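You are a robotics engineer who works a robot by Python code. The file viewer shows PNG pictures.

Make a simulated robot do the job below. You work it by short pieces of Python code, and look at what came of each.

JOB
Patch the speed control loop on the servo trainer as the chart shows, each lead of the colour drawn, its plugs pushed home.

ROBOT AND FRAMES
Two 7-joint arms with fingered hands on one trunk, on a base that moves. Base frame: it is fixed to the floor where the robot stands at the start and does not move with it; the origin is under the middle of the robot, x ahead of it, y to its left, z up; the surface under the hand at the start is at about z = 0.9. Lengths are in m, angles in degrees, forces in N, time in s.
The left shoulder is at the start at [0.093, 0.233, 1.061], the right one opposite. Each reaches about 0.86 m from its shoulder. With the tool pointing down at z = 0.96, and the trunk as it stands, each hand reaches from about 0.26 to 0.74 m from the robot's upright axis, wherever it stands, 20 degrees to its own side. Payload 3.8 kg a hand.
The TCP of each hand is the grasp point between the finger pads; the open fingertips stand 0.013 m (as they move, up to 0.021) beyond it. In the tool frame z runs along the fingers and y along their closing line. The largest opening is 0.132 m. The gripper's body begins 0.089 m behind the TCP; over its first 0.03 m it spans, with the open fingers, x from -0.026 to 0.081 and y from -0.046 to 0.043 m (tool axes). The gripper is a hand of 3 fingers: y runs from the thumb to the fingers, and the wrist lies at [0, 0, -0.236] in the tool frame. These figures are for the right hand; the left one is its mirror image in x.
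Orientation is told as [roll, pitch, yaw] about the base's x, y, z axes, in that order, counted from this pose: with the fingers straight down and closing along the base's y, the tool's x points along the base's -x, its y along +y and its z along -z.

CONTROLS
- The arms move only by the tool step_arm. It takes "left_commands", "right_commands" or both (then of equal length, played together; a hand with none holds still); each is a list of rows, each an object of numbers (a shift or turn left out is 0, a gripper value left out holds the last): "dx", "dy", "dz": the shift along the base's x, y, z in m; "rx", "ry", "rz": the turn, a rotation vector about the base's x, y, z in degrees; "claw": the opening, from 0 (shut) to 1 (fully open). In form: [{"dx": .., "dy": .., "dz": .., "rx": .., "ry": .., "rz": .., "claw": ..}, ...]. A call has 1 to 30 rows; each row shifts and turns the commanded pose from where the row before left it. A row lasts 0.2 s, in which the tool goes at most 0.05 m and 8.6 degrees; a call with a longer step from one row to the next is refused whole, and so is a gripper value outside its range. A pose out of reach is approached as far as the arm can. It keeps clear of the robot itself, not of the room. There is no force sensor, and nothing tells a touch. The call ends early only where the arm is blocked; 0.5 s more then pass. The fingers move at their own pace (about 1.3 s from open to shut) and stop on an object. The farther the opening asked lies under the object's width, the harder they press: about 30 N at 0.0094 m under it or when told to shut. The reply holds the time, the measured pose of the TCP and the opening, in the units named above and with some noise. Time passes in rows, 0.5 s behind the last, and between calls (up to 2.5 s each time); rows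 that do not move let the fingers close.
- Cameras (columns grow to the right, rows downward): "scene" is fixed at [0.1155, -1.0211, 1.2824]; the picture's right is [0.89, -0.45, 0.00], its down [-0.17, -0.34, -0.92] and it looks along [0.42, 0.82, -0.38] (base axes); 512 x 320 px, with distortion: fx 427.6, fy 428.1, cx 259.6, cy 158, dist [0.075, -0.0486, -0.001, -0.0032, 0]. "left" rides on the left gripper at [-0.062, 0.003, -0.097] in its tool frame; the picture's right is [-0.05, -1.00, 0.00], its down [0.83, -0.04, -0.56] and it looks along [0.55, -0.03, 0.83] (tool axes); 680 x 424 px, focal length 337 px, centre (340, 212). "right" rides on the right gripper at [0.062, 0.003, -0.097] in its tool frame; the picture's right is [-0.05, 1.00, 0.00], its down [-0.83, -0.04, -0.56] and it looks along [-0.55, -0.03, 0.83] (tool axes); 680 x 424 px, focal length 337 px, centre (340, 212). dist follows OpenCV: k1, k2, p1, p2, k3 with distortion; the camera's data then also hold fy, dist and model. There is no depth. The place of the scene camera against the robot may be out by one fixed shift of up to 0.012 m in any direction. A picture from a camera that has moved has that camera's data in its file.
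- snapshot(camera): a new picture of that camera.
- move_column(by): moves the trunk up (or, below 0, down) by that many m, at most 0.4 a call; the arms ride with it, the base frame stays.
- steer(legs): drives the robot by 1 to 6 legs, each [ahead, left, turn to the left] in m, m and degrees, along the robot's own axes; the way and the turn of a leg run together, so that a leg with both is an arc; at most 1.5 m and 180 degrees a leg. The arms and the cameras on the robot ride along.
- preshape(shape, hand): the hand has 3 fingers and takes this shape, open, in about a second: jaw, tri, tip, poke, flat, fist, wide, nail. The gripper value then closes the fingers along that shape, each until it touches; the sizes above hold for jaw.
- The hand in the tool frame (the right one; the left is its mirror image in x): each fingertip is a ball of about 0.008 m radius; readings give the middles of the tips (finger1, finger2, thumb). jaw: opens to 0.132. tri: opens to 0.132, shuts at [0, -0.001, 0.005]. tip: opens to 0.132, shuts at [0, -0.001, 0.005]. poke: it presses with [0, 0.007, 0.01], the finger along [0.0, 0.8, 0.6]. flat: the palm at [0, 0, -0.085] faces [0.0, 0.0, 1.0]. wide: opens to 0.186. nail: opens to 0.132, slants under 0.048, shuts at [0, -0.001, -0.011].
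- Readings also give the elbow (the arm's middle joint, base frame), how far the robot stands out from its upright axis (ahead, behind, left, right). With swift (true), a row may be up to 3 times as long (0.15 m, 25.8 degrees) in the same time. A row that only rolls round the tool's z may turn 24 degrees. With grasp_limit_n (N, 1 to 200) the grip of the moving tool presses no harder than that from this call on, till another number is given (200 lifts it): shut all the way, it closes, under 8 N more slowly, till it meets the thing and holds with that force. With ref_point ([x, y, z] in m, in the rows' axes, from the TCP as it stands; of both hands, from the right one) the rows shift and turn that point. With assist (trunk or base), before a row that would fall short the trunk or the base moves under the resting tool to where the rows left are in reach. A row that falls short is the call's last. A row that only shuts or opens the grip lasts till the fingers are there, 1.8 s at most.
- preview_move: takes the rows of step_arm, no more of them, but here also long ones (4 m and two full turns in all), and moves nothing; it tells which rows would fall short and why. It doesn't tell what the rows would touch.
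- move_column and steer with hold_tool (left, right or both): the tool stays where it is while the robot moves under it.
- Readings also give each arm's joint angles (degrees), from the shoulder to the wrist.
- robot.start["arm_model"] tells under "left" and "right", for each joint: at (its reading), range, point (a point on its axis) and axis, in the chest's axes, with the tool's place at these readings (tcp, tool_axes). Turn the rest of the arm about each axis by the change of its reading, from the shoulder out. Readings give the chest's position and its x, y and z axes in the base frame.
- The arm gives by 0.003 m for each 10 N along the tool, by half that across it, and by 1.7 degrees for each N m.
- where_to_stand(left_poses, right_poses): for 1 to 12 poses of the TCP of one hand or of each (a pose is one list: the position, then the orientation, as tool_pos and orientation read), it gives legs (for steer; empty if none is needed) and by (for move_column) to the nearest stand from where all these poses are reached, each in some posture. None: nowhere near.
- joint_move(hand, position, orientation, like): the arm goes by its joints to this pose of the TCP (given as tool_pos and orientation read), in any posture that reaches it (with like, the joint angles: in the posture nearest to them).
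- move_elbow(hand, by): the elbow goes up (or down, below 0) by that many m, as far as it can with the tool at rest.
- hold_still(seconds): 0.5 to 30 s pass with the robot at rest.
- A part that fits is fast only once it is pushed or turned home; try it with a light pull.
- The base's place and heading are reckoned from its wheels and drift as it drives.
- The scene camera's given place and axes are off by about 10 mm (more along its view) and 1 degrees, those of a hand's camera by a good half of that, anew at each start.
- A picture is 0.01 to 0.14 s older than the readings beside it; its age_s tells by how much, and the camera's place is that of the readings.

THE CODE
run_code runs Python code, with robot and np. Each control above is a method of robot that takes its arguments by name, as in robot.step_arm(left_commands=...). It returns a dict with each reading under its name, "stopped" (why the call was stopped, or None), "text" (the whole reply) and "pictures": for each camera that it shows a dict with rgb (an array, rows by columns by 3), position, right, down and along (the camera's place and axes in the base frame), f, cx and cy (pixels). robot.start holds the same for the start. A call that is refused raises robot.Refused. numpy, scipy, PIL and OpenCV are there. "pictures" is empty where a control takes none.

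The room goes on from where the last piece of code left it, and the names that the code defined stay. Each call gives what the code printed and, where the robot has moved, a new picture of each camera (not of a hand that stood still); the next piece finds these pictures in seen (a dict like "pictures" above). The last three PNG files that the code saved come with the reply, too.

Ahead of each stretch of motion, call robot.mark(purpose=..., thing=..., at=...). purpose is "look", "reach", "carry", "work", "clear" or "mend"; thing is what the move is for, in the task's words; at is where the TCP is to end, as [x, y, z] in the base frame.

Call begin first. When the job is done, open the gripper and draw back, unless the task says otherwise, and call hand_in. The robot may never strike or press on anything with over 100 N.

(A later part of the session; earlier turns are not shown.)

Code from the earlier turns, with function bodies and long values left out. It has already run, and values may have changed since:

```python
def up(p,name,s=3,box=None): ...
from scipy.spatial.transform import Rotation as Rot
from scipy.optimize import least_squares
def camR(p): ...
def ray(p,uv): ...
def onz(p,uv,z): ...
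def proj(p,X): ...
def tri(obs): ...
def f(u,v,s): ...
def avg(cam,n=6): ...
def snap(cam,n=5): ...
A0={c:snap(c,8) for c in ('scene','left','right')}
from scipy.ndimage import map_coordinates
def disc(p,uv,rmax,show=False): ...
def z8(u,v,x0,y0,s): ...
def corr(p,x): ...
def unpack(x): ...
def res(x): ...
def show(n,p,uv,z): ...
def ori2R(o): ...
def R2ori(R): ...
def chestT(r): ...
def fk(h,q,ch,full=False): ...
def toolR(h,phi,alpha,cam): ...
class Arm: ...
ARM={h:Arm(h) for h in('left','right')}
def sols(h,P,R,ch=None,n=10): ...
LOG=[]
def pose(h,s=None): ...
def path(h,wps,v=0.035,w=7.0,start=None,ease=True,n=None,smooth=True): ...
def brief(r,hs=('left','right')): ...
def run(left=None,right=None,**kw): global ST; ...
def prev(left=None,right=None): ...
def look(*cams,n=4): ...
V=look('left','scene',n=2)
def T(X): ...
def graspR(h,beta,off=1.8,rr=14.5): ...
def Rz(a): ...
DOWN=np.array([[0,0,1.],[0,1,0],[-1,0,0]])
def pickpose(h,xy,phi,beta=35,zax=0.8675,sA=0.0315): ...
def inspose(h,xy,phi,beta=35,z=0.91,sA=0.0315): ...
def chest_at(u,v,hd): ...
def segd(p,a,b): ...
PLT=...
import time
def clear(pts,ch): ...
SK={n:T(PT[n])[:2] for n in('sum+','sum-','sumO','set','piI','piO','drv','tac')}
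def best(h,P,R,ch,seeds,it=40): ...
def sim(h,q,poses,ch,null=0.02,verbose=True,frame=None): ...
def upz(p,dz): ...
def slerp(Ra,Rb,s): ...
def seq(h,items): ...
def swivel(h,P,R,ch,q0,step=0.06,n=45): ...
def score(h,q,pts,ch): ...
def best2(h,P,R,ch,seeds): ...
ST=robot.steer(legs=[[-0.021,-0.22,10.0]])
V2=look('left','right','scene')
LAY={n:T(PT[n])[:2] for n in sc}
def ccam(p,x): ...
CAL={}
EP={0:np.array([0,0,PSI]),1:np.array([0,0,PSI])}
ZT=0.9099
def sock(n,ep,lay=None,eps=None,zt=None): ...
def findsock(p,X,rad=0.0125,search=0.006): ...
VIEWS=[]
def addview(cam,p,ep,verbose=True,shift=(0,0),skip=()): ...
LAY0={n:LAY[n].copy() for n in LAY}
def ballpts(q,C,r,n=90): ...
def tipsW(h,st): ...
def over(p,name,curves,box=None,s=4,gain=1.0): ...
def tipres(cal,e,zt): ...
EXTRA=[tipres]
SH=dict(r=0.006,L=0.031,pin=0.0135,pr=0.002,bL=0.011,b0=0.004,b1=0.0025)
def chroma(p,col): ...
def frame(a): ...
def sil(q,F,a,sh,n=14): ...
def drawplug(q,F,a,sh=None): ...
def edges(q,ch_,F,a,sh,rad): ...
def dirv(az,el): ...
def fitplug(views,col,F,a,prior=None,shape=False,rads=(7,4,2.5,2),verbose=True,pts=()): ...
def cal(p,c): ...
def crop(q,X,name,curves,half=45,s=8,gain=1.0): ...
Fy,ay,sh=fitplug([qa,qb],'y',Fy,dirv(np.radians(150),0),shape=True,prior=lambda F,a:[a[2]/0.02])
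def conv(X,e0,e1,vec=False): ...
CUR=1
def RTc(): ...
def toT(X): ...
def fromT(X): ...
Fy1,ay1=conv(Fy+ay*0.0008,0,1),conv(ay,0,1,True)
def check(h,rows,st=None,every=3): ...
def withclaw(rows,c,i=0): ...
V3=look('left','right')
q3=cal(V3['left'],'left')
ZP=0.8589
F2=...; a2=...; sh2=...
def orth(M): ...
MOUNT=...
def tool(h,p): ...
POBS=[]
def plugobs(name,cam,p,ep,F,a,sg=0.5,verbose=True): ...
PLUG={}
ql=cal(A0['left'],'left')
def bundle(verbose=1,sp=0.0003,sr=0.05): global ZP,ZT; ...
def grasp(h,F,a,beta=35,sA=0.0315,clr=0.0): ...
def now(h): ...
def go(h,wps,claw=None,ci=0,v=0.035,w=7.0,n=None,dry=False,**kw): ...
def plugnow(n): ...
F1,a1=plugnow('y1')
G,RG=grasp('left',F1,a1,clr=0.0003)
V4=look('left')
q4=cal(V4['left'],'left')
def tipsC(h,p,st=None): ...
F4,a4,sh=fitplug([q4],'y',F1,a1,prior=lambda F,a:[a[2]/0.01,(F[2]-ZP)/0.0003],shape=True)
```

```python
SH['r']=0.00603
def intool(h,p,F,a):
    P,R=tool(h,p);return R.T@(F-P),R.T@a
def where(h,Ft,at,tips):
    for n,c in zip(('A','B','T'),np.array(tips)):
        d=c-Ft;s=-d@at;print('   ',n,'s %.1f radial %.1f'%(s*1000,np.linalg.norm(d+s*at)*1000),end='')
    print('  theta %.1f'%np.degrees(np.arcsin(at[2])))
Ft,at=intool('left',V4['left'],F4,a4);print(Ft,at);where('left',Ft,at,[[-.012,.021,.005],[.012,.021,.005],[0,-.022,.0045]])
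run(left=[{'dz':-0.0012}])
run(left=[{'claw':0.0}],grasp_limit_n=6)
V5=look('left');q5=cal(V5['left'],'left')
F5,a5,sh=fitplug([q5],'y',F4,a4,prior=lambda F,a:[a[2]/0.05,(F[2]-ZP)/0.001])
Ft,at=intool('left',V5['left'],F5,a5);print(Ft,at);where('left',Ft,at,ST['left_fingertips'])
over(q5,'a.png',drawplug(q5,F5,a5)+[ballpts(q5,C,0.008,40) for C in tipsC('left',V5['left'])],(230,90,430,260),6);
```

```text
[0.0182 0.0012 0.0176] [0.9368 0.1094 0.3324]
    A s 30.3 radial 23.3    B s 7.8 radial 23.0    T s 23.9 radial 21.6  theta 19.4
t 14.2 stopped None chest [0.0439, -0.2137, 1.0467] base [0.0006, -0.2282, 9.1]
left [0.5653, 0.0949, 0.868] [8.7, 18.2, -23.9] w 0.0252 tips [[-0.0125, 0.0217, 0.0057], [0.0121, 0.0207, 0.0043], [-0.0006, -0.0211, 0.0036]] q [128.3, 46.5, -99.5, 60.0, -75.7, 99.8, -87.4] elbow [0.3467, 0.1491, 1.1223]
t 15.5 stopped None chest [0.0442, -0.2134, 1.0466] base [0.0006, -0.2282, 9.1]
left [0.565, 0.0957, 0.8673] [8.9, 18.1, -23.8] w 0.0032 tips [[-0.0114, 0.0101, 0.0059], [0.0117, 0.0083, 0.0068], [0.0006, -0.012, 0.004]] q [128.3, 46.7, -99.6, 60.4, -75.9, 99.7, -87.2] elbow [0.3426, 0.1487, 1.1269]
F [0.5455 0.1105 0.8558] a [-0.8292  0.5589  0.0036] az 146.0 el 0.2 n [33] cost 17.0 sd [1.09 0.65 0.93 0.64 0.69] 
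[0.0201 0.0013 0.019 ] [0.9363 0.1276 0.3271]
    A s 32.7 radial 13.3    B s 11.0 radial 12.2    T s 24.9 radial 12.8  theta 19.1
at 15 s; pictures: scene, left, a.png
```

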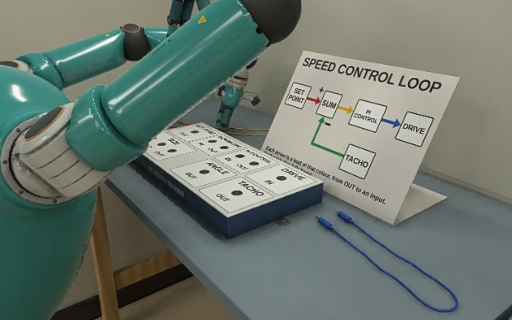

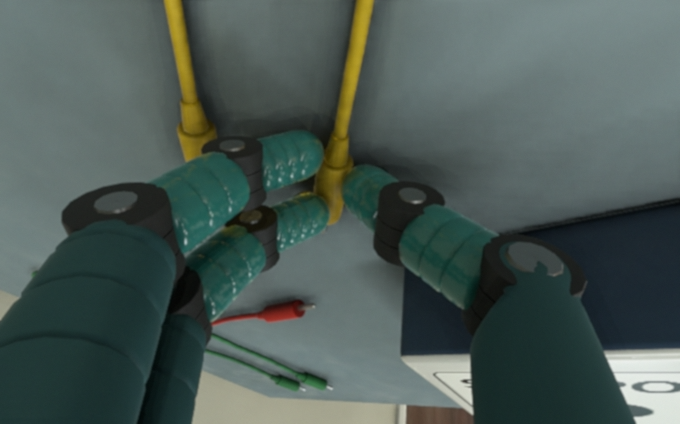

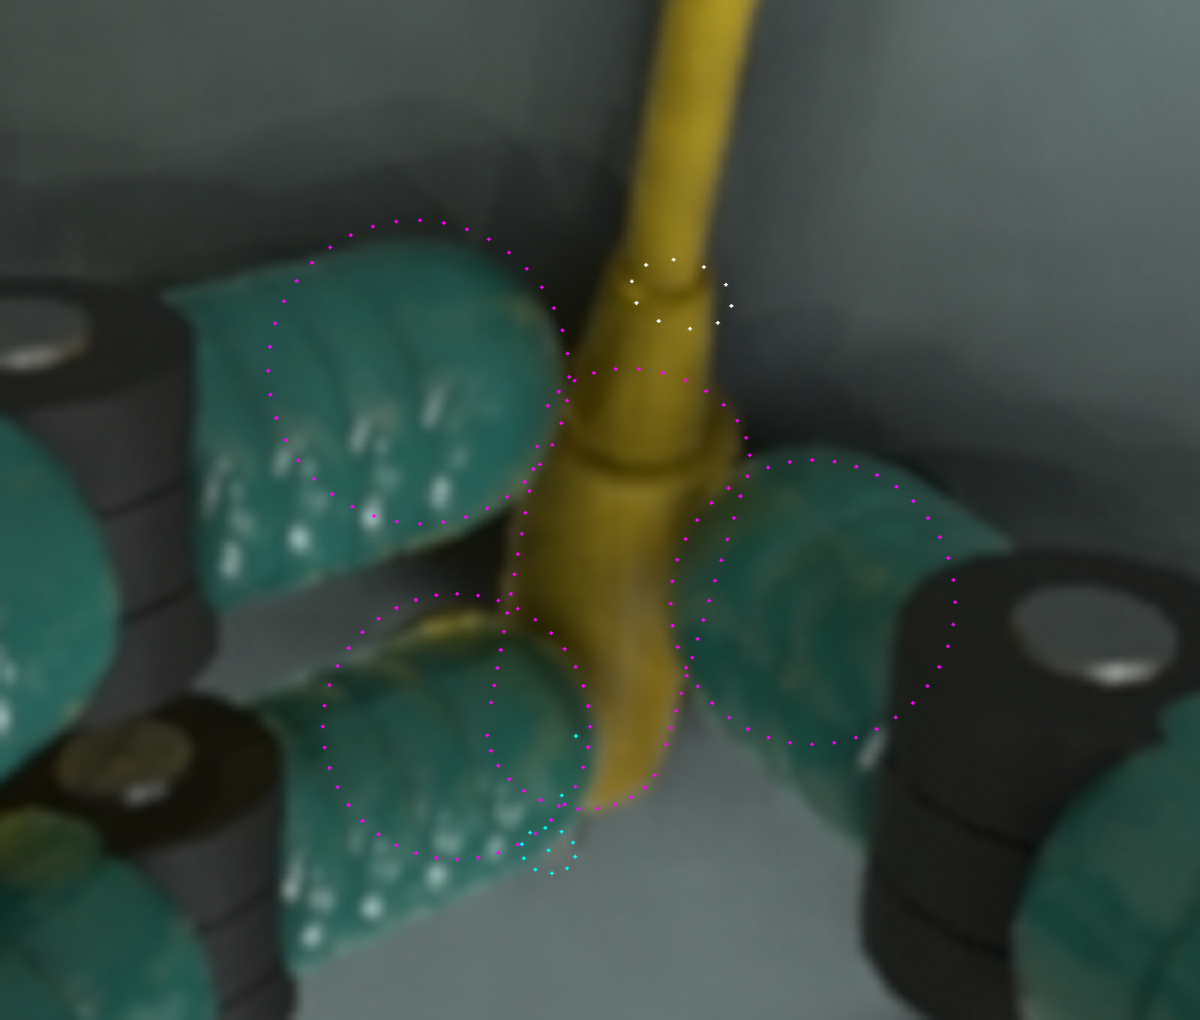

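```python
robot.mark(purpose='carry',thing='yellow lead, first plug to PI CONTROL IN',at=[0.49,-0.19,0.925])
run(left=[{'dz':0.004},{'dz':0.008},{'dz':0.012},{'dz':0.012},{'dz':0.008}])
V6=look('left');q6=cal(V6['left'],'left')
P,R=tool('left',V6['left'])
over(q6,'a.png',drawplug(q6,P+R@Ft,R@at),(230,90,430,260),6,1.3);
```

```text
t 17.0 stopped None chest [0.0433, -0.2131, 1.0485] base [0.0006, -0.2282, 9.1]
left [0.564, 0.0963, 0.9093] [8.8, 18.2, -23.9] w 0.0001 tips [[-0.0127, 0.0046, 0.0048], [0.0119, 0.0036, 0.0043], [0.0006, -0.0053, 0.0031]] q [131.6, 46.7, -99.8, 58.5, -74.2, 103.2, -88.9] elbow [0.3379, 0.1437, 1.147]
at 17 s; pictures: scene, left, a.png
```

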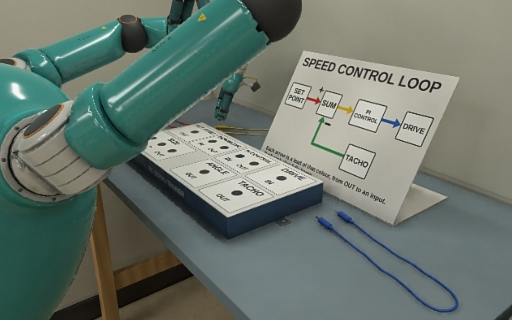

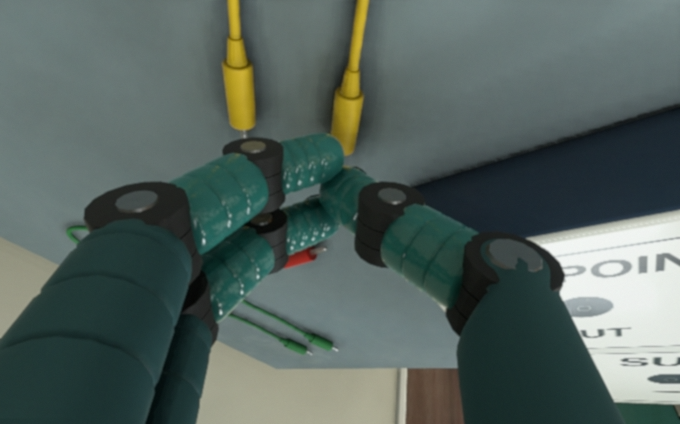

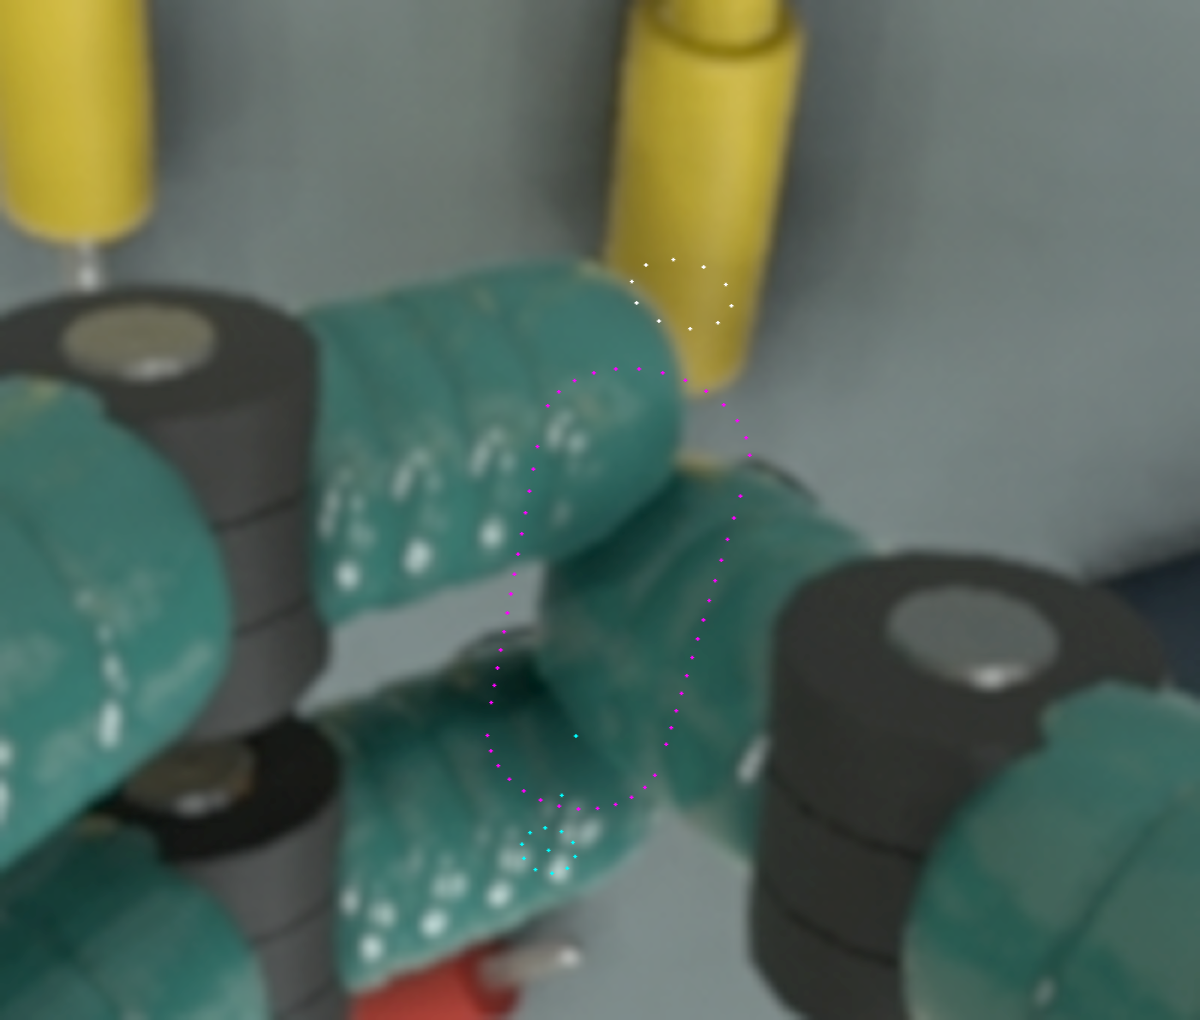

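```python
def pinchR(h,th,cam=-1,gap=0.0235):
    """tool in the plug frame (x to the pin, z up): thumb and the lower finger pinch straight across, the tool leans th toward the cord"""
    t=np.radians(th);z=np.array([np.sin(t),0,-np.cos(t)]);u=np.array([np.cos(t),0,np.sin(t)])
    x0=u*cam*(1 if h=='right' else -1);R=np.array([x0,np.cross(z,x0),z]).T
    xa=-0.012*np.sign(x0@u)                 # tool x of the lower finger
    sp=np.degrees(np.arctan2(xa,gap));R=R@Rz(sp)
    return R,np.array([xa/2,-0.0005,0.005]),xa
for h in('left','right'):
    R,c,xa=pinchR(h,42);print(h,[((R@(np.array(p)-c))*1000).round(1) for p in([xa,.0112,.005],[-xa,.0095,.005],[0,-.0122,.005])],'cam',(R@(MOUNT[h][0]-c)).round(3),'corner',(R@(np.array([.081*np.sign(MOUNT[h][0][0]),.043,-.089])-c)).round(3),(R@(np.array([.081*np.sign(MOUNT[h][0][0]),-.046,-.089])-c)).round(3))
def pickpose(h,xy,phi,th=42,cam=-1,s=0.0225):
    R,c,_=pinchR(h,th,cam);Rp=Rz(phi);Rt=Rp@R;return np.r_[xy,0.8577]+Rp@[0.014-s,0,0.002]-Rt@c,Rt
def inspose(h,xy,phi,th=42,cam=-1,s=0.0225):
    R,c,_=pinchR(h,th,cam);Rp=Rz(phi+180)@DOWN;Rt=Rp@R;return np.r_[xy,0.9015]+Rp@[-s,0,0.002]-Rt@c,Rt
PLT['y1']=([0.563,0.010],138);PLT['y2']=([0.594,0.046],138)
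SP=[[130,45,-100,60,-70,100,-90],[130,70,-80,100,-70,100,-60],[130,45,-100,60,-70,100,90],[130,45,-100,60,-70,100,-150]]
t0=time.time()
for st in[(-0.04,-0.225,0),(0,-0.22,-10),(0,-0.3,-10),(0,-0.22,-20),(0,-0.3,-20),(-0.02,-0.3,-30),(-0.02,-0.38,-20)]:
    ch=chest_at(*st);print(st,{(n,th):round(best2('left',*pickpose('left',*PLT[n],th),ch,SP)[0]) for n in('y1','y2') for th in(36,42)},
      {n:[round(best2('left',*inspose('left',SK[n],a),ch,[[100,70,-60,120,-50,60,-130],[120,70,-60,120,-50,80,-90]])[0]) for a in(-150,-120,-90,-60)] for n in('sumO','piI')})
print(time.time()-t0)
```

```text
left [array([ -0. , -13.1,  -0. ]), array([15.3, -0.7, 13.8]), array([ 0. , 13.1,  0. ])] cam [-0.105 -0.029  0.043] corner [-0.098 -0.073  0.038] [-0.128  0.006  0.011]
right [array([-0. , 13.1, -0. ]), array([15.3,  0.7, 13.8]), array([  0. , -13.1,   0. ])] cam [-0.105  0.029  0.043] corner [-0.098  0.073  0.038] [-0.128 -0.006  0.011]
(-0.04, -0.225, 0) {('y1', 36): -99, ('y1', 42): -99, ('y2', 36): -99, ('y2', 42): -99} {'sumO': [22, 29, 10, -99], 'piI': [11, 41, 35, 17]}
(0, -0.22, -10) {('y1', 36): 15, ('y1', 42): 11, ('y2', 36): 13, ('y2', 42): 8} {'sumO': [26, 13, -99, -99], 'piI': [24, 39, 17, 1]}
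(0, -0.3, -10) {('y1', 36): 15, ('y1', 42): 11, ('y2', 36): 14, ('y2', 42): 10} {'sumO': [18, -10, -99, -99], 'piI': [20, 33, 16, -99]}
(0, -0.22, -20) {('y1', 36): 15, ('y1', 42): 12, ('y2', 36): 14, ('y2', 42): 11} {'sumO': [20, -16, -99, -99], 'piI': [27, 30, 10, -99]}
(0, -0.3, -20) {('y1', 36): 13, ('y1', 42): 11, ('y2', 36): 13, ('y2', 42): 11} {'sumO': [-10, -29, -99, -99], 'piI': [22, 28, -10, -99]}
(-0.02, -0.3, -30) {('y1', 36): 8, ('y1', 42): 8, ('y2', 36): 10, ('y2', 42): 9} {'sumO': [-25, -99, -99, -99], 'piI': [17, -12, -27, -99]}
(-0.02, -0.38, -20) {('y1', 36): 13, ('y1', 42): 10, ('y2', 36): 13, ('y2', 42): 11} {'sumO': [-18, -33, -99, -99], 'piI': [14, 23, -20, -99]}
3.9528393745422363
at 17 s; pictures: none, as the robot has not moved
```

```python
def score(h,q,pts,ch):
    A=ARM[h];c=clear(pts,ch)
    return min(np.min(np.minimum(q-A.lo,A.hi-q)),min(c.values())*500+5)
def best2(h,P,R,ch,seeds,all_=True):
    b=(-99,np.zeros(7),np.zeros(3))
    for q0 in seeds:
        o=swivel(h,P,R,ch,q0,0.12,18)
        for q,pts in o:
            s=score(h,q,pts,ch)
            if s>b[0]: b=(s,q,pts[3])
        if o and not all_: break
    return b
SI=[[100,70,-60,120,-50,60,-130],[120,70,-60,120,-50,80,-90]]
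for st in[(-0.01,-0.22,-8),(-0.015,-0.22,-12),(-0.03,-0.22,-15),(-0.01,-0.18,-10)]:
    ch=chest_at(*st);print(st)
    for n in('y1','y2'): b=best2('left',*pickpose('left',*PLT[n],40),ch,SP[:1]);print('  ',n,round(b[0]),b[1].round(),b[2].round(2))
    for n,a in(('sumO',-135),('sumO',-120),('piI',-110)): b=best2('left',*inspose('left',SK[n],a,40),ch,SI[:1]);print('  ',n,a,round(b[0]),b[1].round(),b[2].round(2))
SG=[[130,70,-80,100,-70,100,-60],[20,125,0,110,-50,90,-60],[140,80,-110,100,-40,100,-30]]
for st in[(-0.015,-0.22,-12),(-0.08,-0.18,0),(-0.12,-0.17,0),(-0.10,-0.17,12),(-0.05,-0.2,15)]:
    ch=chest_at(*st);print(st)
    for n in('g1','r2'): b=best2('left',*pickpose('left',*PLT[n],40),ch,SG);print('  ',n,round(b[0]),b[1].round(),b[2].round(2))
    print('  ',{n:[round(best2('left',*inspose('left',SK[n],a,40),ch,SI[:1])[0]) for a in(-135,-110,-90,-60)] for n in('sum+','sum-','tac','set')})
```

```text
(-0.01, -0.22, -8)
   y1 11 [ 136.   43. -135.   56.  -48.  104.  -76.] [0.42 0.02 1.15]
   y2 7 [ 131.   42. -136.   41.  -51.  108.  -86.] [0.43 0.01 1.12]
   sumO -135 25 [  70.   71.  -23.  119.  -49.   88. -124.] [0.33 0.23 0.97]
   sumO -120 17 [  57.   72.   -9.  127.  -54.   81. -111.] [0.29 0.26 0.96]
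   piI -110 36 [  88.   63.  -43.  108.  -63.   67. -105.] [0.39 0.17 1.  ]
(-0.015, -0.22, -12)
   y1 12 [ 137.   50. -135.   61.  -50.  103.  -74.] [0.43 0.02 1.16]
   y2 9 [ 132.   49. -136.   48.  -52.  106.  -84.] [0.44 0.02 1.13]
   sumO -135 23 [  60.   72.  -13.  121.  -49.   90. -122.] [0.33 0.23 0.96]
   sumO -120 15 [  47.   74.    1.  129.  -54.   82. -111.] [0.29 0.26 0.95]
   piI -110 33 [  82.   67.  -37.  111.  -64.   68. -104.] [0.39 0.17 0.99]
(-0.03, -0.22, -15)
   y1 11 [ 136.   53. -135.   60.  -51.  104.  -75.] [0.43 0.02 1.16]
   y2 8 [ 131.   52. -136.   46.  -54.  107.  -85.] [0.43 0.02 1.13]
   sumO -135 24 [  55.   75.   -8.  120.  -48.   91. -124.] [0.32 0.23 0.96]
   sumO -120 16 [  40.   88.    1.  128.  -45.   72. -121.] [0.28 0.27 1.02]
   piI -110 34 [  77.   68.  -30.  110.  -65.   70. -104.] [0.38 0.16 0.98]
(-0.01, -0.18, -10)
   y1 10 [ 136.   42. -135.   56.  -46.  105.  -73.] [0.43 0.03 1.15]
   y2 7 [ 132.   41. -136.   43.  -49.  108.  -82.] [0.44 0.03 1.13]
   sumO -135 23 [  73.   68.  -26.  121.  -51.   84. -119.] [0.36 0.25 0.97]
   sumO -120 15 [  61.   68.  -12.  129.  -59.   79. -104.] [0.33 0.27 0.94]
   piI -110 36 [  91.   60.  -45.  108.  -66.   65. -101.] [0.41 0.18 1.  ]
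(-0.015, -0.22, -12)
   g1 20 [ 43. 127. -50.  99. -46.  95. -51.] [0.21 0.26 1.2 ]
   r2 34 [ 99. 113. -90.  90. -30.  69.  23.] [0.23 0.29 1.13]
   {'sum+': [9, 14, 4, -99], 'sum-': [24, 11, -99, -99], 'tac': [44, 25, 13, 4], 'set': [17, 35, 23, 3]}
(-0.08, -0.18, 0)
   g1 13 [ 139.   86. -132.   83.  -48.  102.  -41.] [0.19 0.31 1.16]
   r2 44 [ 118.   79. -103.   68.  -28.   71.   26.] [0.23 0.29 1.11]
   {'sum+': [22, 34, 21, 2], 'sum-': [27, 32, 18, -99], 'tac': [38, 52, 41, 30], 'set': [10, 33, 44, 22]}
(-0.12, -0.17, 0)
   g1 12 [ 137.   76. -135.   72.  -42.  103.  -46.] [0.19 0.28 1.16]
   r2 39 [ 120.   70. -107.   53.  -23.   76.   23.] [0.22 0.26 1.11]
   {'sum+': [19, 39, 29, 8], 'sum-': [23, 41, 26, 6], 'tac': [27, 49, 51, 38], 'set': [2, 29, 50, 30]}
(-0.1, -0.17, 12)
   g1 11 [ 136.   57. -136.   63.  -35.  103.  -51.] [0.19 0.26 1.16]
   r2 34 [ 122.   48. -111.   37.  -17.   81.   20.] [0.22 0.24 1.09]
   {'sum+': [16, 37, 34, 13], 'sum-': [20, 43, 33, 12], 'tac': [-99, 34, 41, 38], 'set': [-99, 26, 48, 37]}
(-0.05, -0.2, 15)
   g1 13 [ 137.   63. -131.   72.  -42.  102.  -48.] [0.19 0.27 1.16]
   r2 38 [ 123.   56. -109.   53.  -21.   77.   21.] [0.22 0.26 1.11]
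   {'sum+': [18, 38, 28, 7], 'sum-': [23, 39, 25, 5], 'tac': [23, 39, 43, 20], 'set': [2, 28, 49, 29]}
at 17 s; pictures: none, as the robot has not moved
```

```python
F6,a6,_=fitplug([q6],'y',onz(q6,(345,153),ZP),a1,prior=lambda F,a:[a[2]/0.01,(F[2]-ZP)/0.0003])
print(toT(np.r_[ST['robot x, y, heading'][:2],0]))
robot.mark(purpose='mend',thing='yellow lead, first plug: it slipped, grip it anew',at=[0.565,0.098,0.865])
ST=robot.steer(legs=[[0.025,0.004,-12.0]],hold_tool='left');brief(ST)
```

```text
F [0.5479 0.1065 0.8626] a [-0.8675  0.4904 -0.083 ] az 150.5 el -4.8 n [37] cost 10.5 sd [0.62 0.43 0.77 0.56 0.76] 
[-0.0393 -0.2212  0.    ]
t 19.6 stopped None chest [0.0695, -0.2165, 1.0493] base [0.0224, -0.2135, -2.1]
left [0.561, 0.0995, 0.9089] [8.8, 18.3, -23.3] w 0.0001 tips [[-0.0127, 0.0046, 0.0048], [0.0119, 0.0036, 0.0043], [0.0006, -0.0053, 0.0031]] q [131.6, 72.4, -100.2, 85.2, -74.1, 102.4, -75.8] elbow [0.3674, 0.2059, 1.1591]
right [0.3695, -0.3479, 1.1622] [0.1, -0.1, -2.1] w 0.1317 tips [[0.0126, 0.0746, 0.0053], [-0.0122, 0.0736, 0.0053], [0.0002, -0.0743, 0.004]] q [151.5, 64.6, -63.4, 101.7, 134.1, -115.1, -4.5] elbow [0.3203, -0.6026, 1.2531]
at 20 s; pictures: scene, right, left
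```

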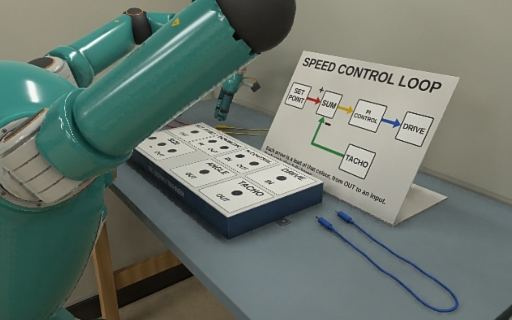

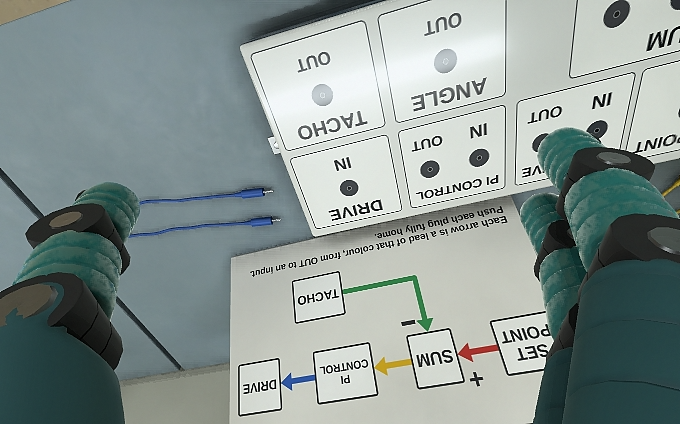

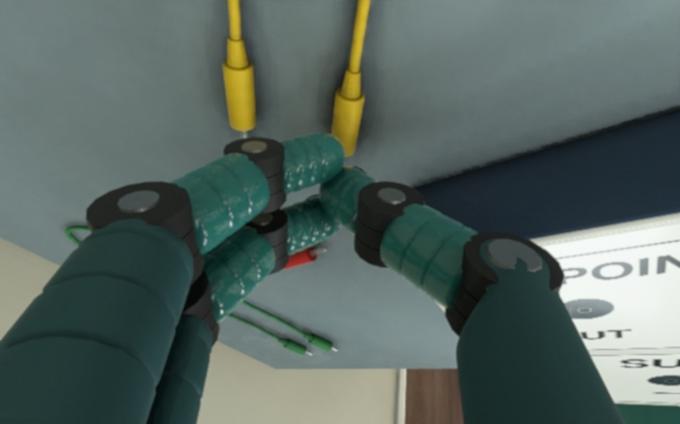

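```python
def fuse(h,p,st):
    P1,R1=tool(h,p);P2,R2=pose(h,st)
    if np.linalg.norm(P1-P2)>0.004: print('  (readings differ by %.1f mm)'%(np.linalg.norm(P1-P2)*1000));return p
    P=(P1+P2)/2;R=slerp(R1,R2,0.5);q=dict(p);q['position']=P+R@MOUNT[h][0];q['right'],q['down'],q['along']=(R@MOUNT[h][1]).T;return q
def look(*cams,n=4):
    d={c:snap(c,n) for c in cams}
    for c in cams:
        if c!='scene': d[c]=fuse(c,d[c],ST)
    d['st']=ST;LOG.append(d);return d
def now(h): return tool(h,fuse(h,robot.snapshot(camera=h)['pictures'][h],ST))
bundle.__defaults__=(1,0.0005,0.1)
V7=look('left','right');CUR=2;EP[2]=EP[1]+[-0.002,-0.002,0.01]
addview('right',V7['right'],2)
PLUG['y2']=(conv(F2,1,0),conv(a2,1,0,True))
plugobs('y2','left',V3['left'],1,F2,a2);plugobs('y2','left',V6['left'],1,F2,a2)
q7=cal(V7['left'],'left');plugobs('y2','left',V7['left'],2,onz(q7,(243,128),ZP),a2)
qr=cal(V2['right'],'right');qr7=cal(V7['right'],'right')
for n,uv,uv7 in(('b1',z8(655,265,135,155,14),(264,191)),('b2',z8(740,695,135,155,14),(272,220))):
    F_,a_=plugobs(n,'right',V2['right'],1,onz(qr,uv,ZP),dirv(np.radians(93),0));PLUG[n]=(conv(F_,1,0),conv(a_,1,0,True))
    plugobs(n,'right',V7['right'],2,onz(qr7,uv7,ZP),dirv(np.radians(93),0))
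bundle(1)
q7=cal(V7['left'],'left')
def ontable(q,col,F,a,verbose=True,sz=0.0002):
    for k in range(2):
        F,a,_=fitplug([q],col,F,a,prior=lambda F,a:[a[2]/0.002,(F[2]-ZP)/sz*4],verbose=verbose and k==1)
    return F,a
F1,a1=ontable(q7,'y',onz(q7,(345,152),ZP),a1)
over(q7,'a.png',drawplug(q7,F1,a1),(230,40,430,200),6,1.3);
def grasp(h,F,a,th=40,s=0.0225,dz=-0.0003,cam=-1):
    R,c,_=pinchR(h,th,cam);Rp=Rz(np.degrees(np.arctan2(a[1],a[0])));Rt=Rp@R
    return F+Rp@[-s,0,0.002+dz]-Rt@c,Rt
G,RG=grasp('left',F1,a1);H=G+[0,0,0.028]-RG[:,2]*0.012;print(G,H)
rows=go('left',[(H,RG)],claw=0.15,dry=True);check('left',rows,every=2);prev(left=rows);
```

```text
right sumO off mm [-0.2 -0.3] r 10.97 45
   right dI off mm [ 0.  -0.3] r 11.01 41
   right piI off mm [-0.2 -0.6] r 11.13 58
   right piO off mm [-0.2 -0.8] r 11.12 59
   right drv off mm [-0.5 -1.1] r 11.14 60
   right ang off mm [-0.5 -0.6] r 11.04 60
   right tac off mm [-0.7 -0.8] r 11.00 60
F [0.5741 0.1477 0.86  ] a [-0.8372  0.5468 -0.0059] az 146.9 el -0.3 n [42] cost 4.8 sd [0.47 0.7  0.85 0.42 0.31] 
F [0.573  0.1471 0.8607] a [-0.842   0.5394 -0.0041] az 147.4 el -0.2 n [42] cost 5.3 sd [0.3  0.48 0.61 0.33 0.24] 
F [0.5691 0.1509 0.8597] a [-0.8435  0.537  -0.0061] az 147.5 el -0.3 n [42] cost 5.6 sd [0.34 0.53 0.64 0.41 0.3 ] 
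F [ 0.5325 -0.4647  0.8577] a [-0.0284  0.9996  0.0011] az 91.6 el 0.1 n [42] cost 1.8 sd [0.67 0.57 1.03 0.59 0.31] 
F [ 0.535  -0.4635  0.8577] a [-0.034   0.9994  0.0006] az 91.9 el 0.0 n [42] cost 1.8 sd [0.64 0.44 1.   0.62 0.31] 
F [ 0.5801 -0.4634  0.8577] a [-0.0316  0.9995  0.0008] az 91.8 el 0.0 n [42] cost 2.2 sd [0.79 0.56 1.02 0.66 0.31] 
F [ 0.583  -0.4618  0.8578] a [-0.0308  0.9995  0.0002] az 91.8 el 0.0 n [42] cost 1.9 sd [0.77 0.44 0.98 0.72 0.33] 
left [2.5 5.2 5.6] [0.55 0.24 0.31] sd [0.5 0.5 0.6]
right [3.4 0.9 7.6] [-0.01  0.07  0.19] sd [0.8 0.8 0.9]
cost 25.9 ZT 0.9013 +- 0.0007 ZP 0.8581 +- 0.0008 {0: (array([ 0.0003, -0.0031]), 9.82), 1: (array([ 0.0039, -0.0034]), 9.22), 2: (array([ 0.0012, -0.0051]), 9.7)}
F [0.5416 0.112  0.8581] a [-0.8811  0.473  -0.0001] az 151.8 el -0.0 n [37] cost 15.3 sd [0.16 0.18 0.05 0.23 0.17] 
[0.5594 0.0999 0.8672] [0.5662 0.0962 0.9044]
1 [ 132.   71. -101.   84.  -73.  103.  -75.] elbowT [0.4  0.14 1.16] wristT [ 0.62 -0.06  1.13] err 0.000 m 11 {'wall': 0.28, 'table': 0.19, 'trunk': 0.29}
3 [ 131.   65. -104.   75.  -71.  109.  -71.] elbowT [0.41 0.11 1.15] wristT [ 0.65 -0.08  1.12] err 0.000 m 6 {'wall': 0.31, 'table': 0.18, 'trunk': 0.28}
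5 [ 130.   58. -107.   63.  -67.  115.  -68.] elbowT [0.43 0.07 1.14] wristT [ 0.68 -0.09  1.1 ] err 0.000 m 0 {'wall': 0.35, 'table': 0.17, 'trunk': 0.27}
7 [ 132.   53. -118.   55.  -59.  115.  -69.] elbowT [0.43 0.05 1.14] wristT [ 0.69 -0.09  1.09] err 0.000 m 0 {'wall': 0.37, 'table': 0.16, 'trunk': 0.26}
7 rows: every row is in reach
left fingertips at the last pose, as now bent (base frame): [[0.574, 0.102, 0.896], [0.555, 0.101, 0.909], [0.564, 0.093, 0.901]]
at 20 s; pictures: scene, a.png
```

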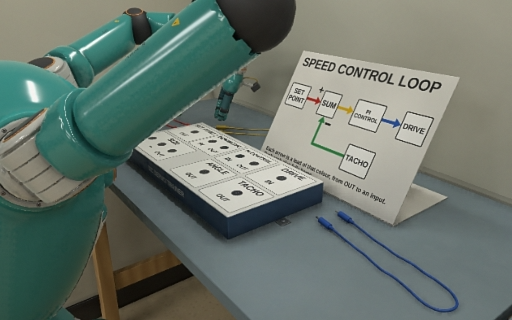

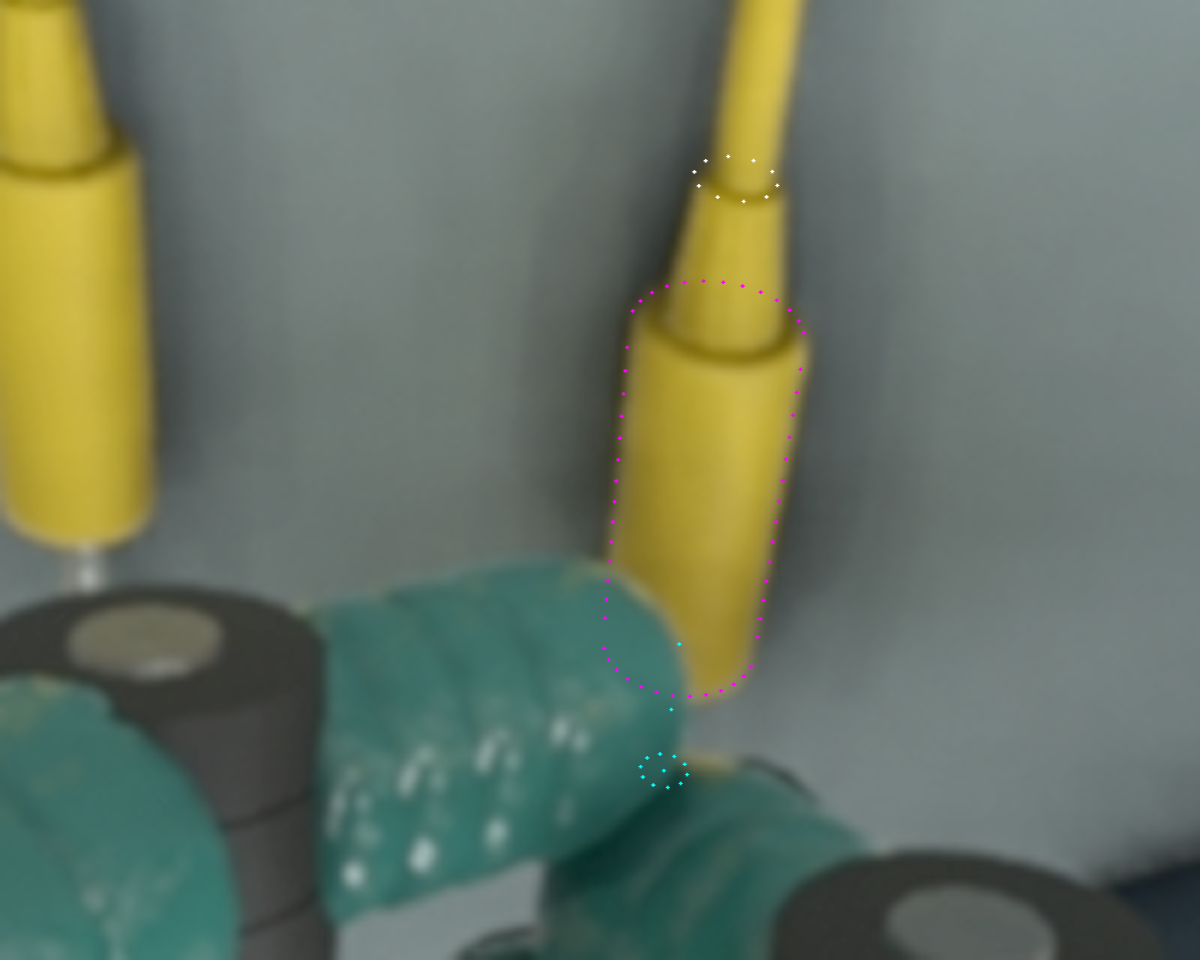

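```python
def edges(q,ch_,F,a,sh,rad):
    P,N,keep=sil(q,F,a,sh);u=proj(q,P);nn=proj(q,P+N*1e-4)-u;nn/=np.linalg.norm(nn,axis=1)[:,None]
    ts=np.arange(-rad-2,rad+2.01,0.2);E=np.zeros_like(u);W=np.zeros(len(u));H_,Wd=ch_.shape;im=q['rgb'].astype(float)
    for i in range(len(u)):
        if not keep[i] or not(2<u[i,0]<Wd-3 and 2<u[i,1]<H_-3): continue
        pts=u[i]+ts[:,None]*nn[i];v=map_coordinates(ch_,pts.T[::-1],order=1,mode='nearest');d=-np.convolve(np.gradient(v),np.ones(5)/5,'same');d[:8]=d[-8:]=0
        j=np.argmax(d);drop=v[max(j-10,0)]-v[min(j+10,len(v)-1)]
        if drop<0.10: continue
        w=np.clip(d-0.4*d[j],0,None);w[np.abs(np.arange(len(ts))-j)>12]=0
        E[i]=u[i]+nn[i]*(ts*w).sum()/w.sum();o=np.clip((E[i]+3.5*nn[i]).round().astype(int),0,[Wd-1,H_-1]);R_,G_,B_=im[o[1],o[0]]
        if (G_-R_)/(G_+12)>0.27 and (B_-R_)/(B_+12)>0.15: continue     # a finger lies there
        W[i]=min(1,drop/0.3)
    return E,nn,W
go('left',[(H,RG)],claw=0.15)
V8=look('left');q8=cal(V8['left'],'left')
F1,a1=ontable(q8,'y',F1,a1)
fitplug([q8,q7],'y',F1,a1,prior=lambda F,a:[a[2]/0.002],shape=True)
over(q8,'a.png',drawplug(q8,F1,a1)+[ballpts(q8,C,0.008,40) for C in tipsC('left',V8['left'])],(230,40,450,260),5,1.2);
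```

```text
t 21.5 stopped None chest [0.0692, -0.2166, 1.0498] base [0.0224, -0.2135, -2.1]
left [0.5666, 0.0959, 0.9053] [21.1, 35.0, 5.7] w 0.0199 tips [[-0.0121, 0.0176, 0.0052], [0.0117, 0.0182, 0.0047], [-0.0004, -0.0184, 0.0038]] q [131.3, 53.0, -117.2, 54.8, -59.6, 115.3, -69.3] elbow [0.4214, 0.1098, 1.1406]
  off target mm [ 0.3 -0.3  0.5] deg [0.1  0.11 0.18]
F [0.5426 0.1122 0.8581] a [-0.8766  0.4812 -0.    ] az 151.2 el -0.0 n [42] cost 6.7 sd [0.21 0.14 0.05 0.14 0.12] 
F [0.5402 0.1131 0.8562] a [-0.8761  0.4821 -0.0001] az 151.2 el -0.0 n [42, 36] cost 16.5 sd [0.29 0.18 0.24 0.14 0.11 0.05 0.32] r 6.28 L 28.36
at 21 s; pictures: scene, left, a.png
```

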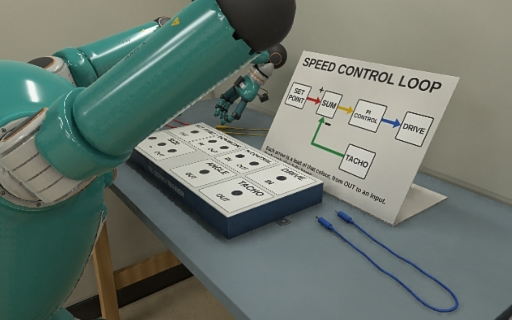

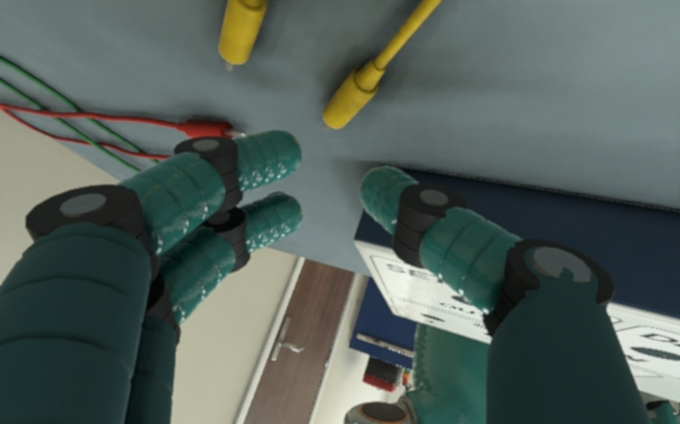

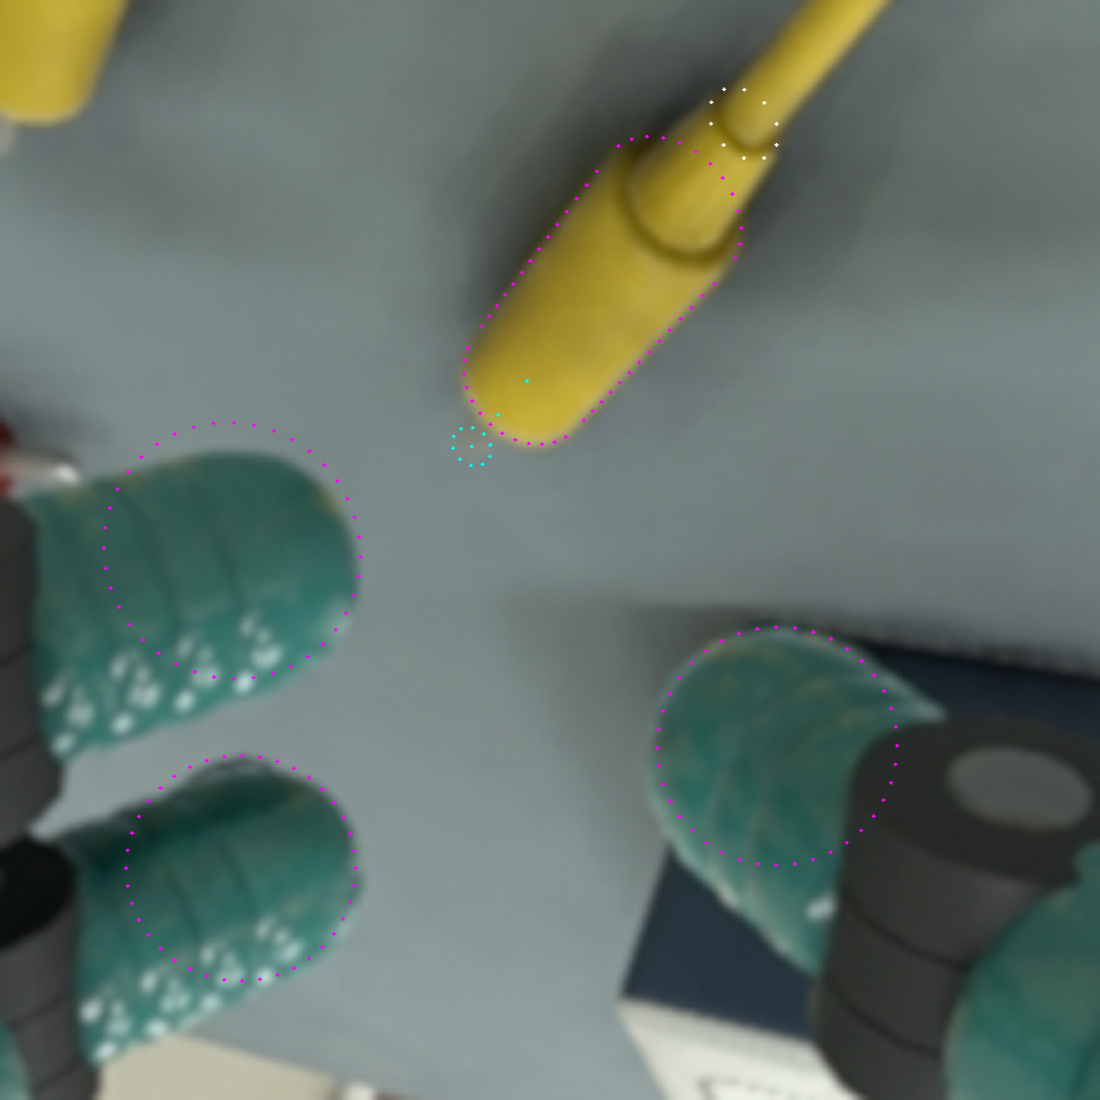

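```python
F1=F1+a1*0.0007
G,RG=grasp('left',F1,a1,dz=-0.001)
go('left',[(G+[0,0,0.006],RG),(G,RG)],v=0.010)
V9=look('left');q9=cal(V9['left'],'left')
print('tips over table',((tipsC('left',V9['left'])[:,2]-0.008-(ZP-0.006))*1000).round(1))
F9,a9=ontable(q9,'y',F1,a1,sz=0.008)
Ft,at=intool('left',V9['left'],F9,a9);print(Ft,at);where('left',Ft,at,ST['left_fingertips'])
over(q9,'a.png',drawplug(q9,F9,a9)+[ballpts(q9,C,0.008,40) for C in tipsC('left',V9['left'])],(230,80,450,260),5.5,1.3);
```

```text
t 23.1 stopped None chest [0.0689, -0.2186, 1.0497] base [0.0224, -0.2136, -2.1]
left [0.5588, 0.099, 0.8683] [20.5, 34.8, 4.4] w 0.0195 tips [[-0.0121, 0.0176, 0.0052], [0.0117, 0.0182, 0.0047], [-0.0004, -0.0166, 0.0029]] q [128.6, 54.5, -116.7, 59.5, -60.7, 110.6, -67.6] elbow [0.4169, 0.1225, 1.1327]
  off target mm [-0.4 -1.1  1.8] deg [-0.33 -0.23 -0.32]
tips over table [ 2.4 16.5  1. ]
F [0.5426 0.1126 0.8567] a [-0.8757  0.4829 -0.    ] az 151.1 el -0.0 n [42] cost 7.3 sd [0.64 0.23 0.32 0.12 0.11] 
[0.0063 0.0073 0.0224] [0.6875 0.3469 0.638 ]
    A s 20.1 radial 18.4    B s 3.8 radial 21.2    T s 25.4 radial 18.9  theta 39.6
at 23 s; pictures: scene, left, a.png
```

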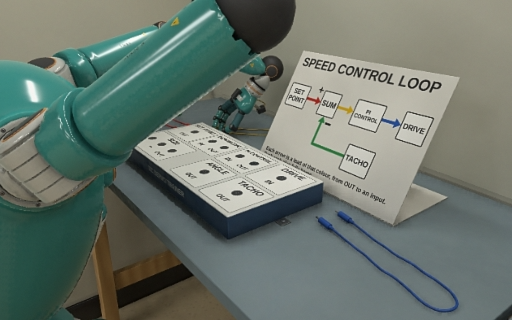

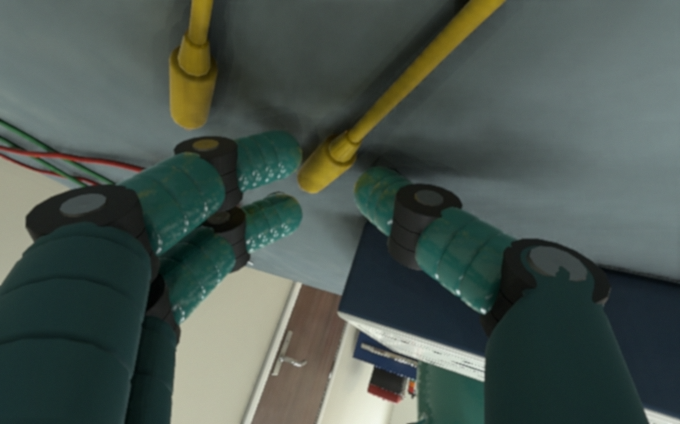

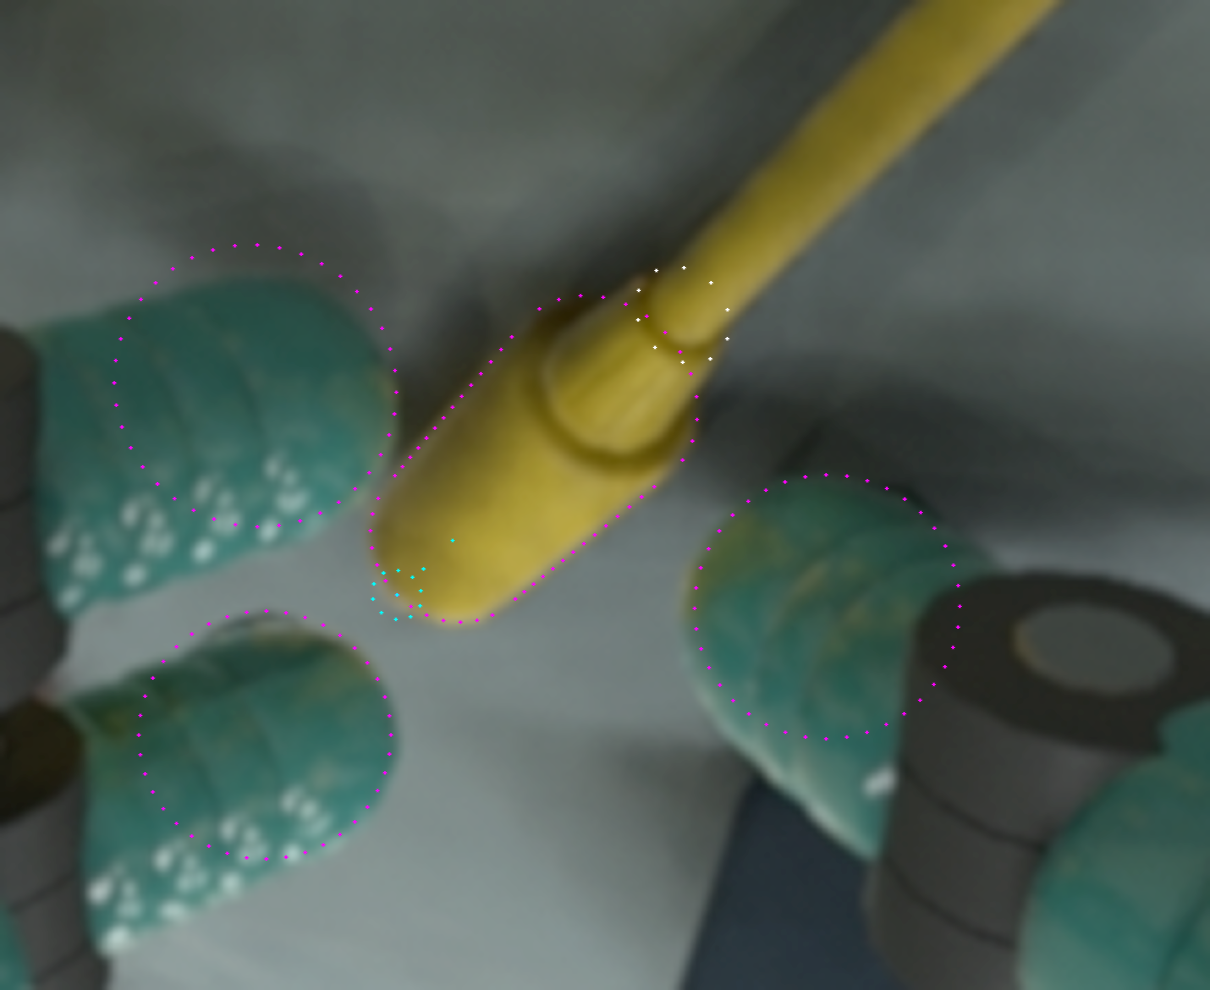

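```python
run(left=[{'claw':0.0}],grasp_limit_n=7.5)
V10=look('left');q10=cal(V10['left'],'left')
print('tips over table',((tipsC('left',V10['left'])[:,2]-0.008-(ZP-0.006))*1000).round(1))
F10,a10=ontable(q10,'y',F9,a9,sz=0.004)
Ft,at=intool('left',V10['left'],F10,a10);print(Ft,at);where('left',Ft,at,ST['left_fingertips'])
over(q10,'a.png',drawplug(q10,F10,a10)+[ballpts(q10,C,0.008,40) for C in tipsC('left',V10['left'])],(230,80,450,260),5.5,1.3);
```

```text
t 24.4 stopped None chest [0.0692, -0.2183, 1.0496] base [0.0224, -0.2135, -2.1]
left [0.5592, 0.1004, 0.867] [20.9, 34.5, 4.6] w 0.0014 tips [[-0.0124, 0.0115, 0.0056], [0.013, 0.0042, 0.004], [-0.0004, -0.0088, 0.0024]] q [128.6, 54.5, -116.8, 59.6, -60.9, 110.4, -67.4] elbow [0.4169, 0.1225, 1.1327]
tips over table [-0.3 13.2  3. ]
F [0.5446 0.1149 0.8578] a [-0.8597  0.5108  0.0001] az 149.3 el 0.0 n [23] cost 5.6 sd [1.18 0.35 0.58 0.18 0.15] 
[0.0059 0.0091 0.0208] [0.6724 0.3759 0.6376]
    A s 21.1 radial 11.3    B s 7.8 radial 17.1    T s 22.7 radial 13.5  theta 39.6
at 24 s; pictures: scene, left, a.png
```

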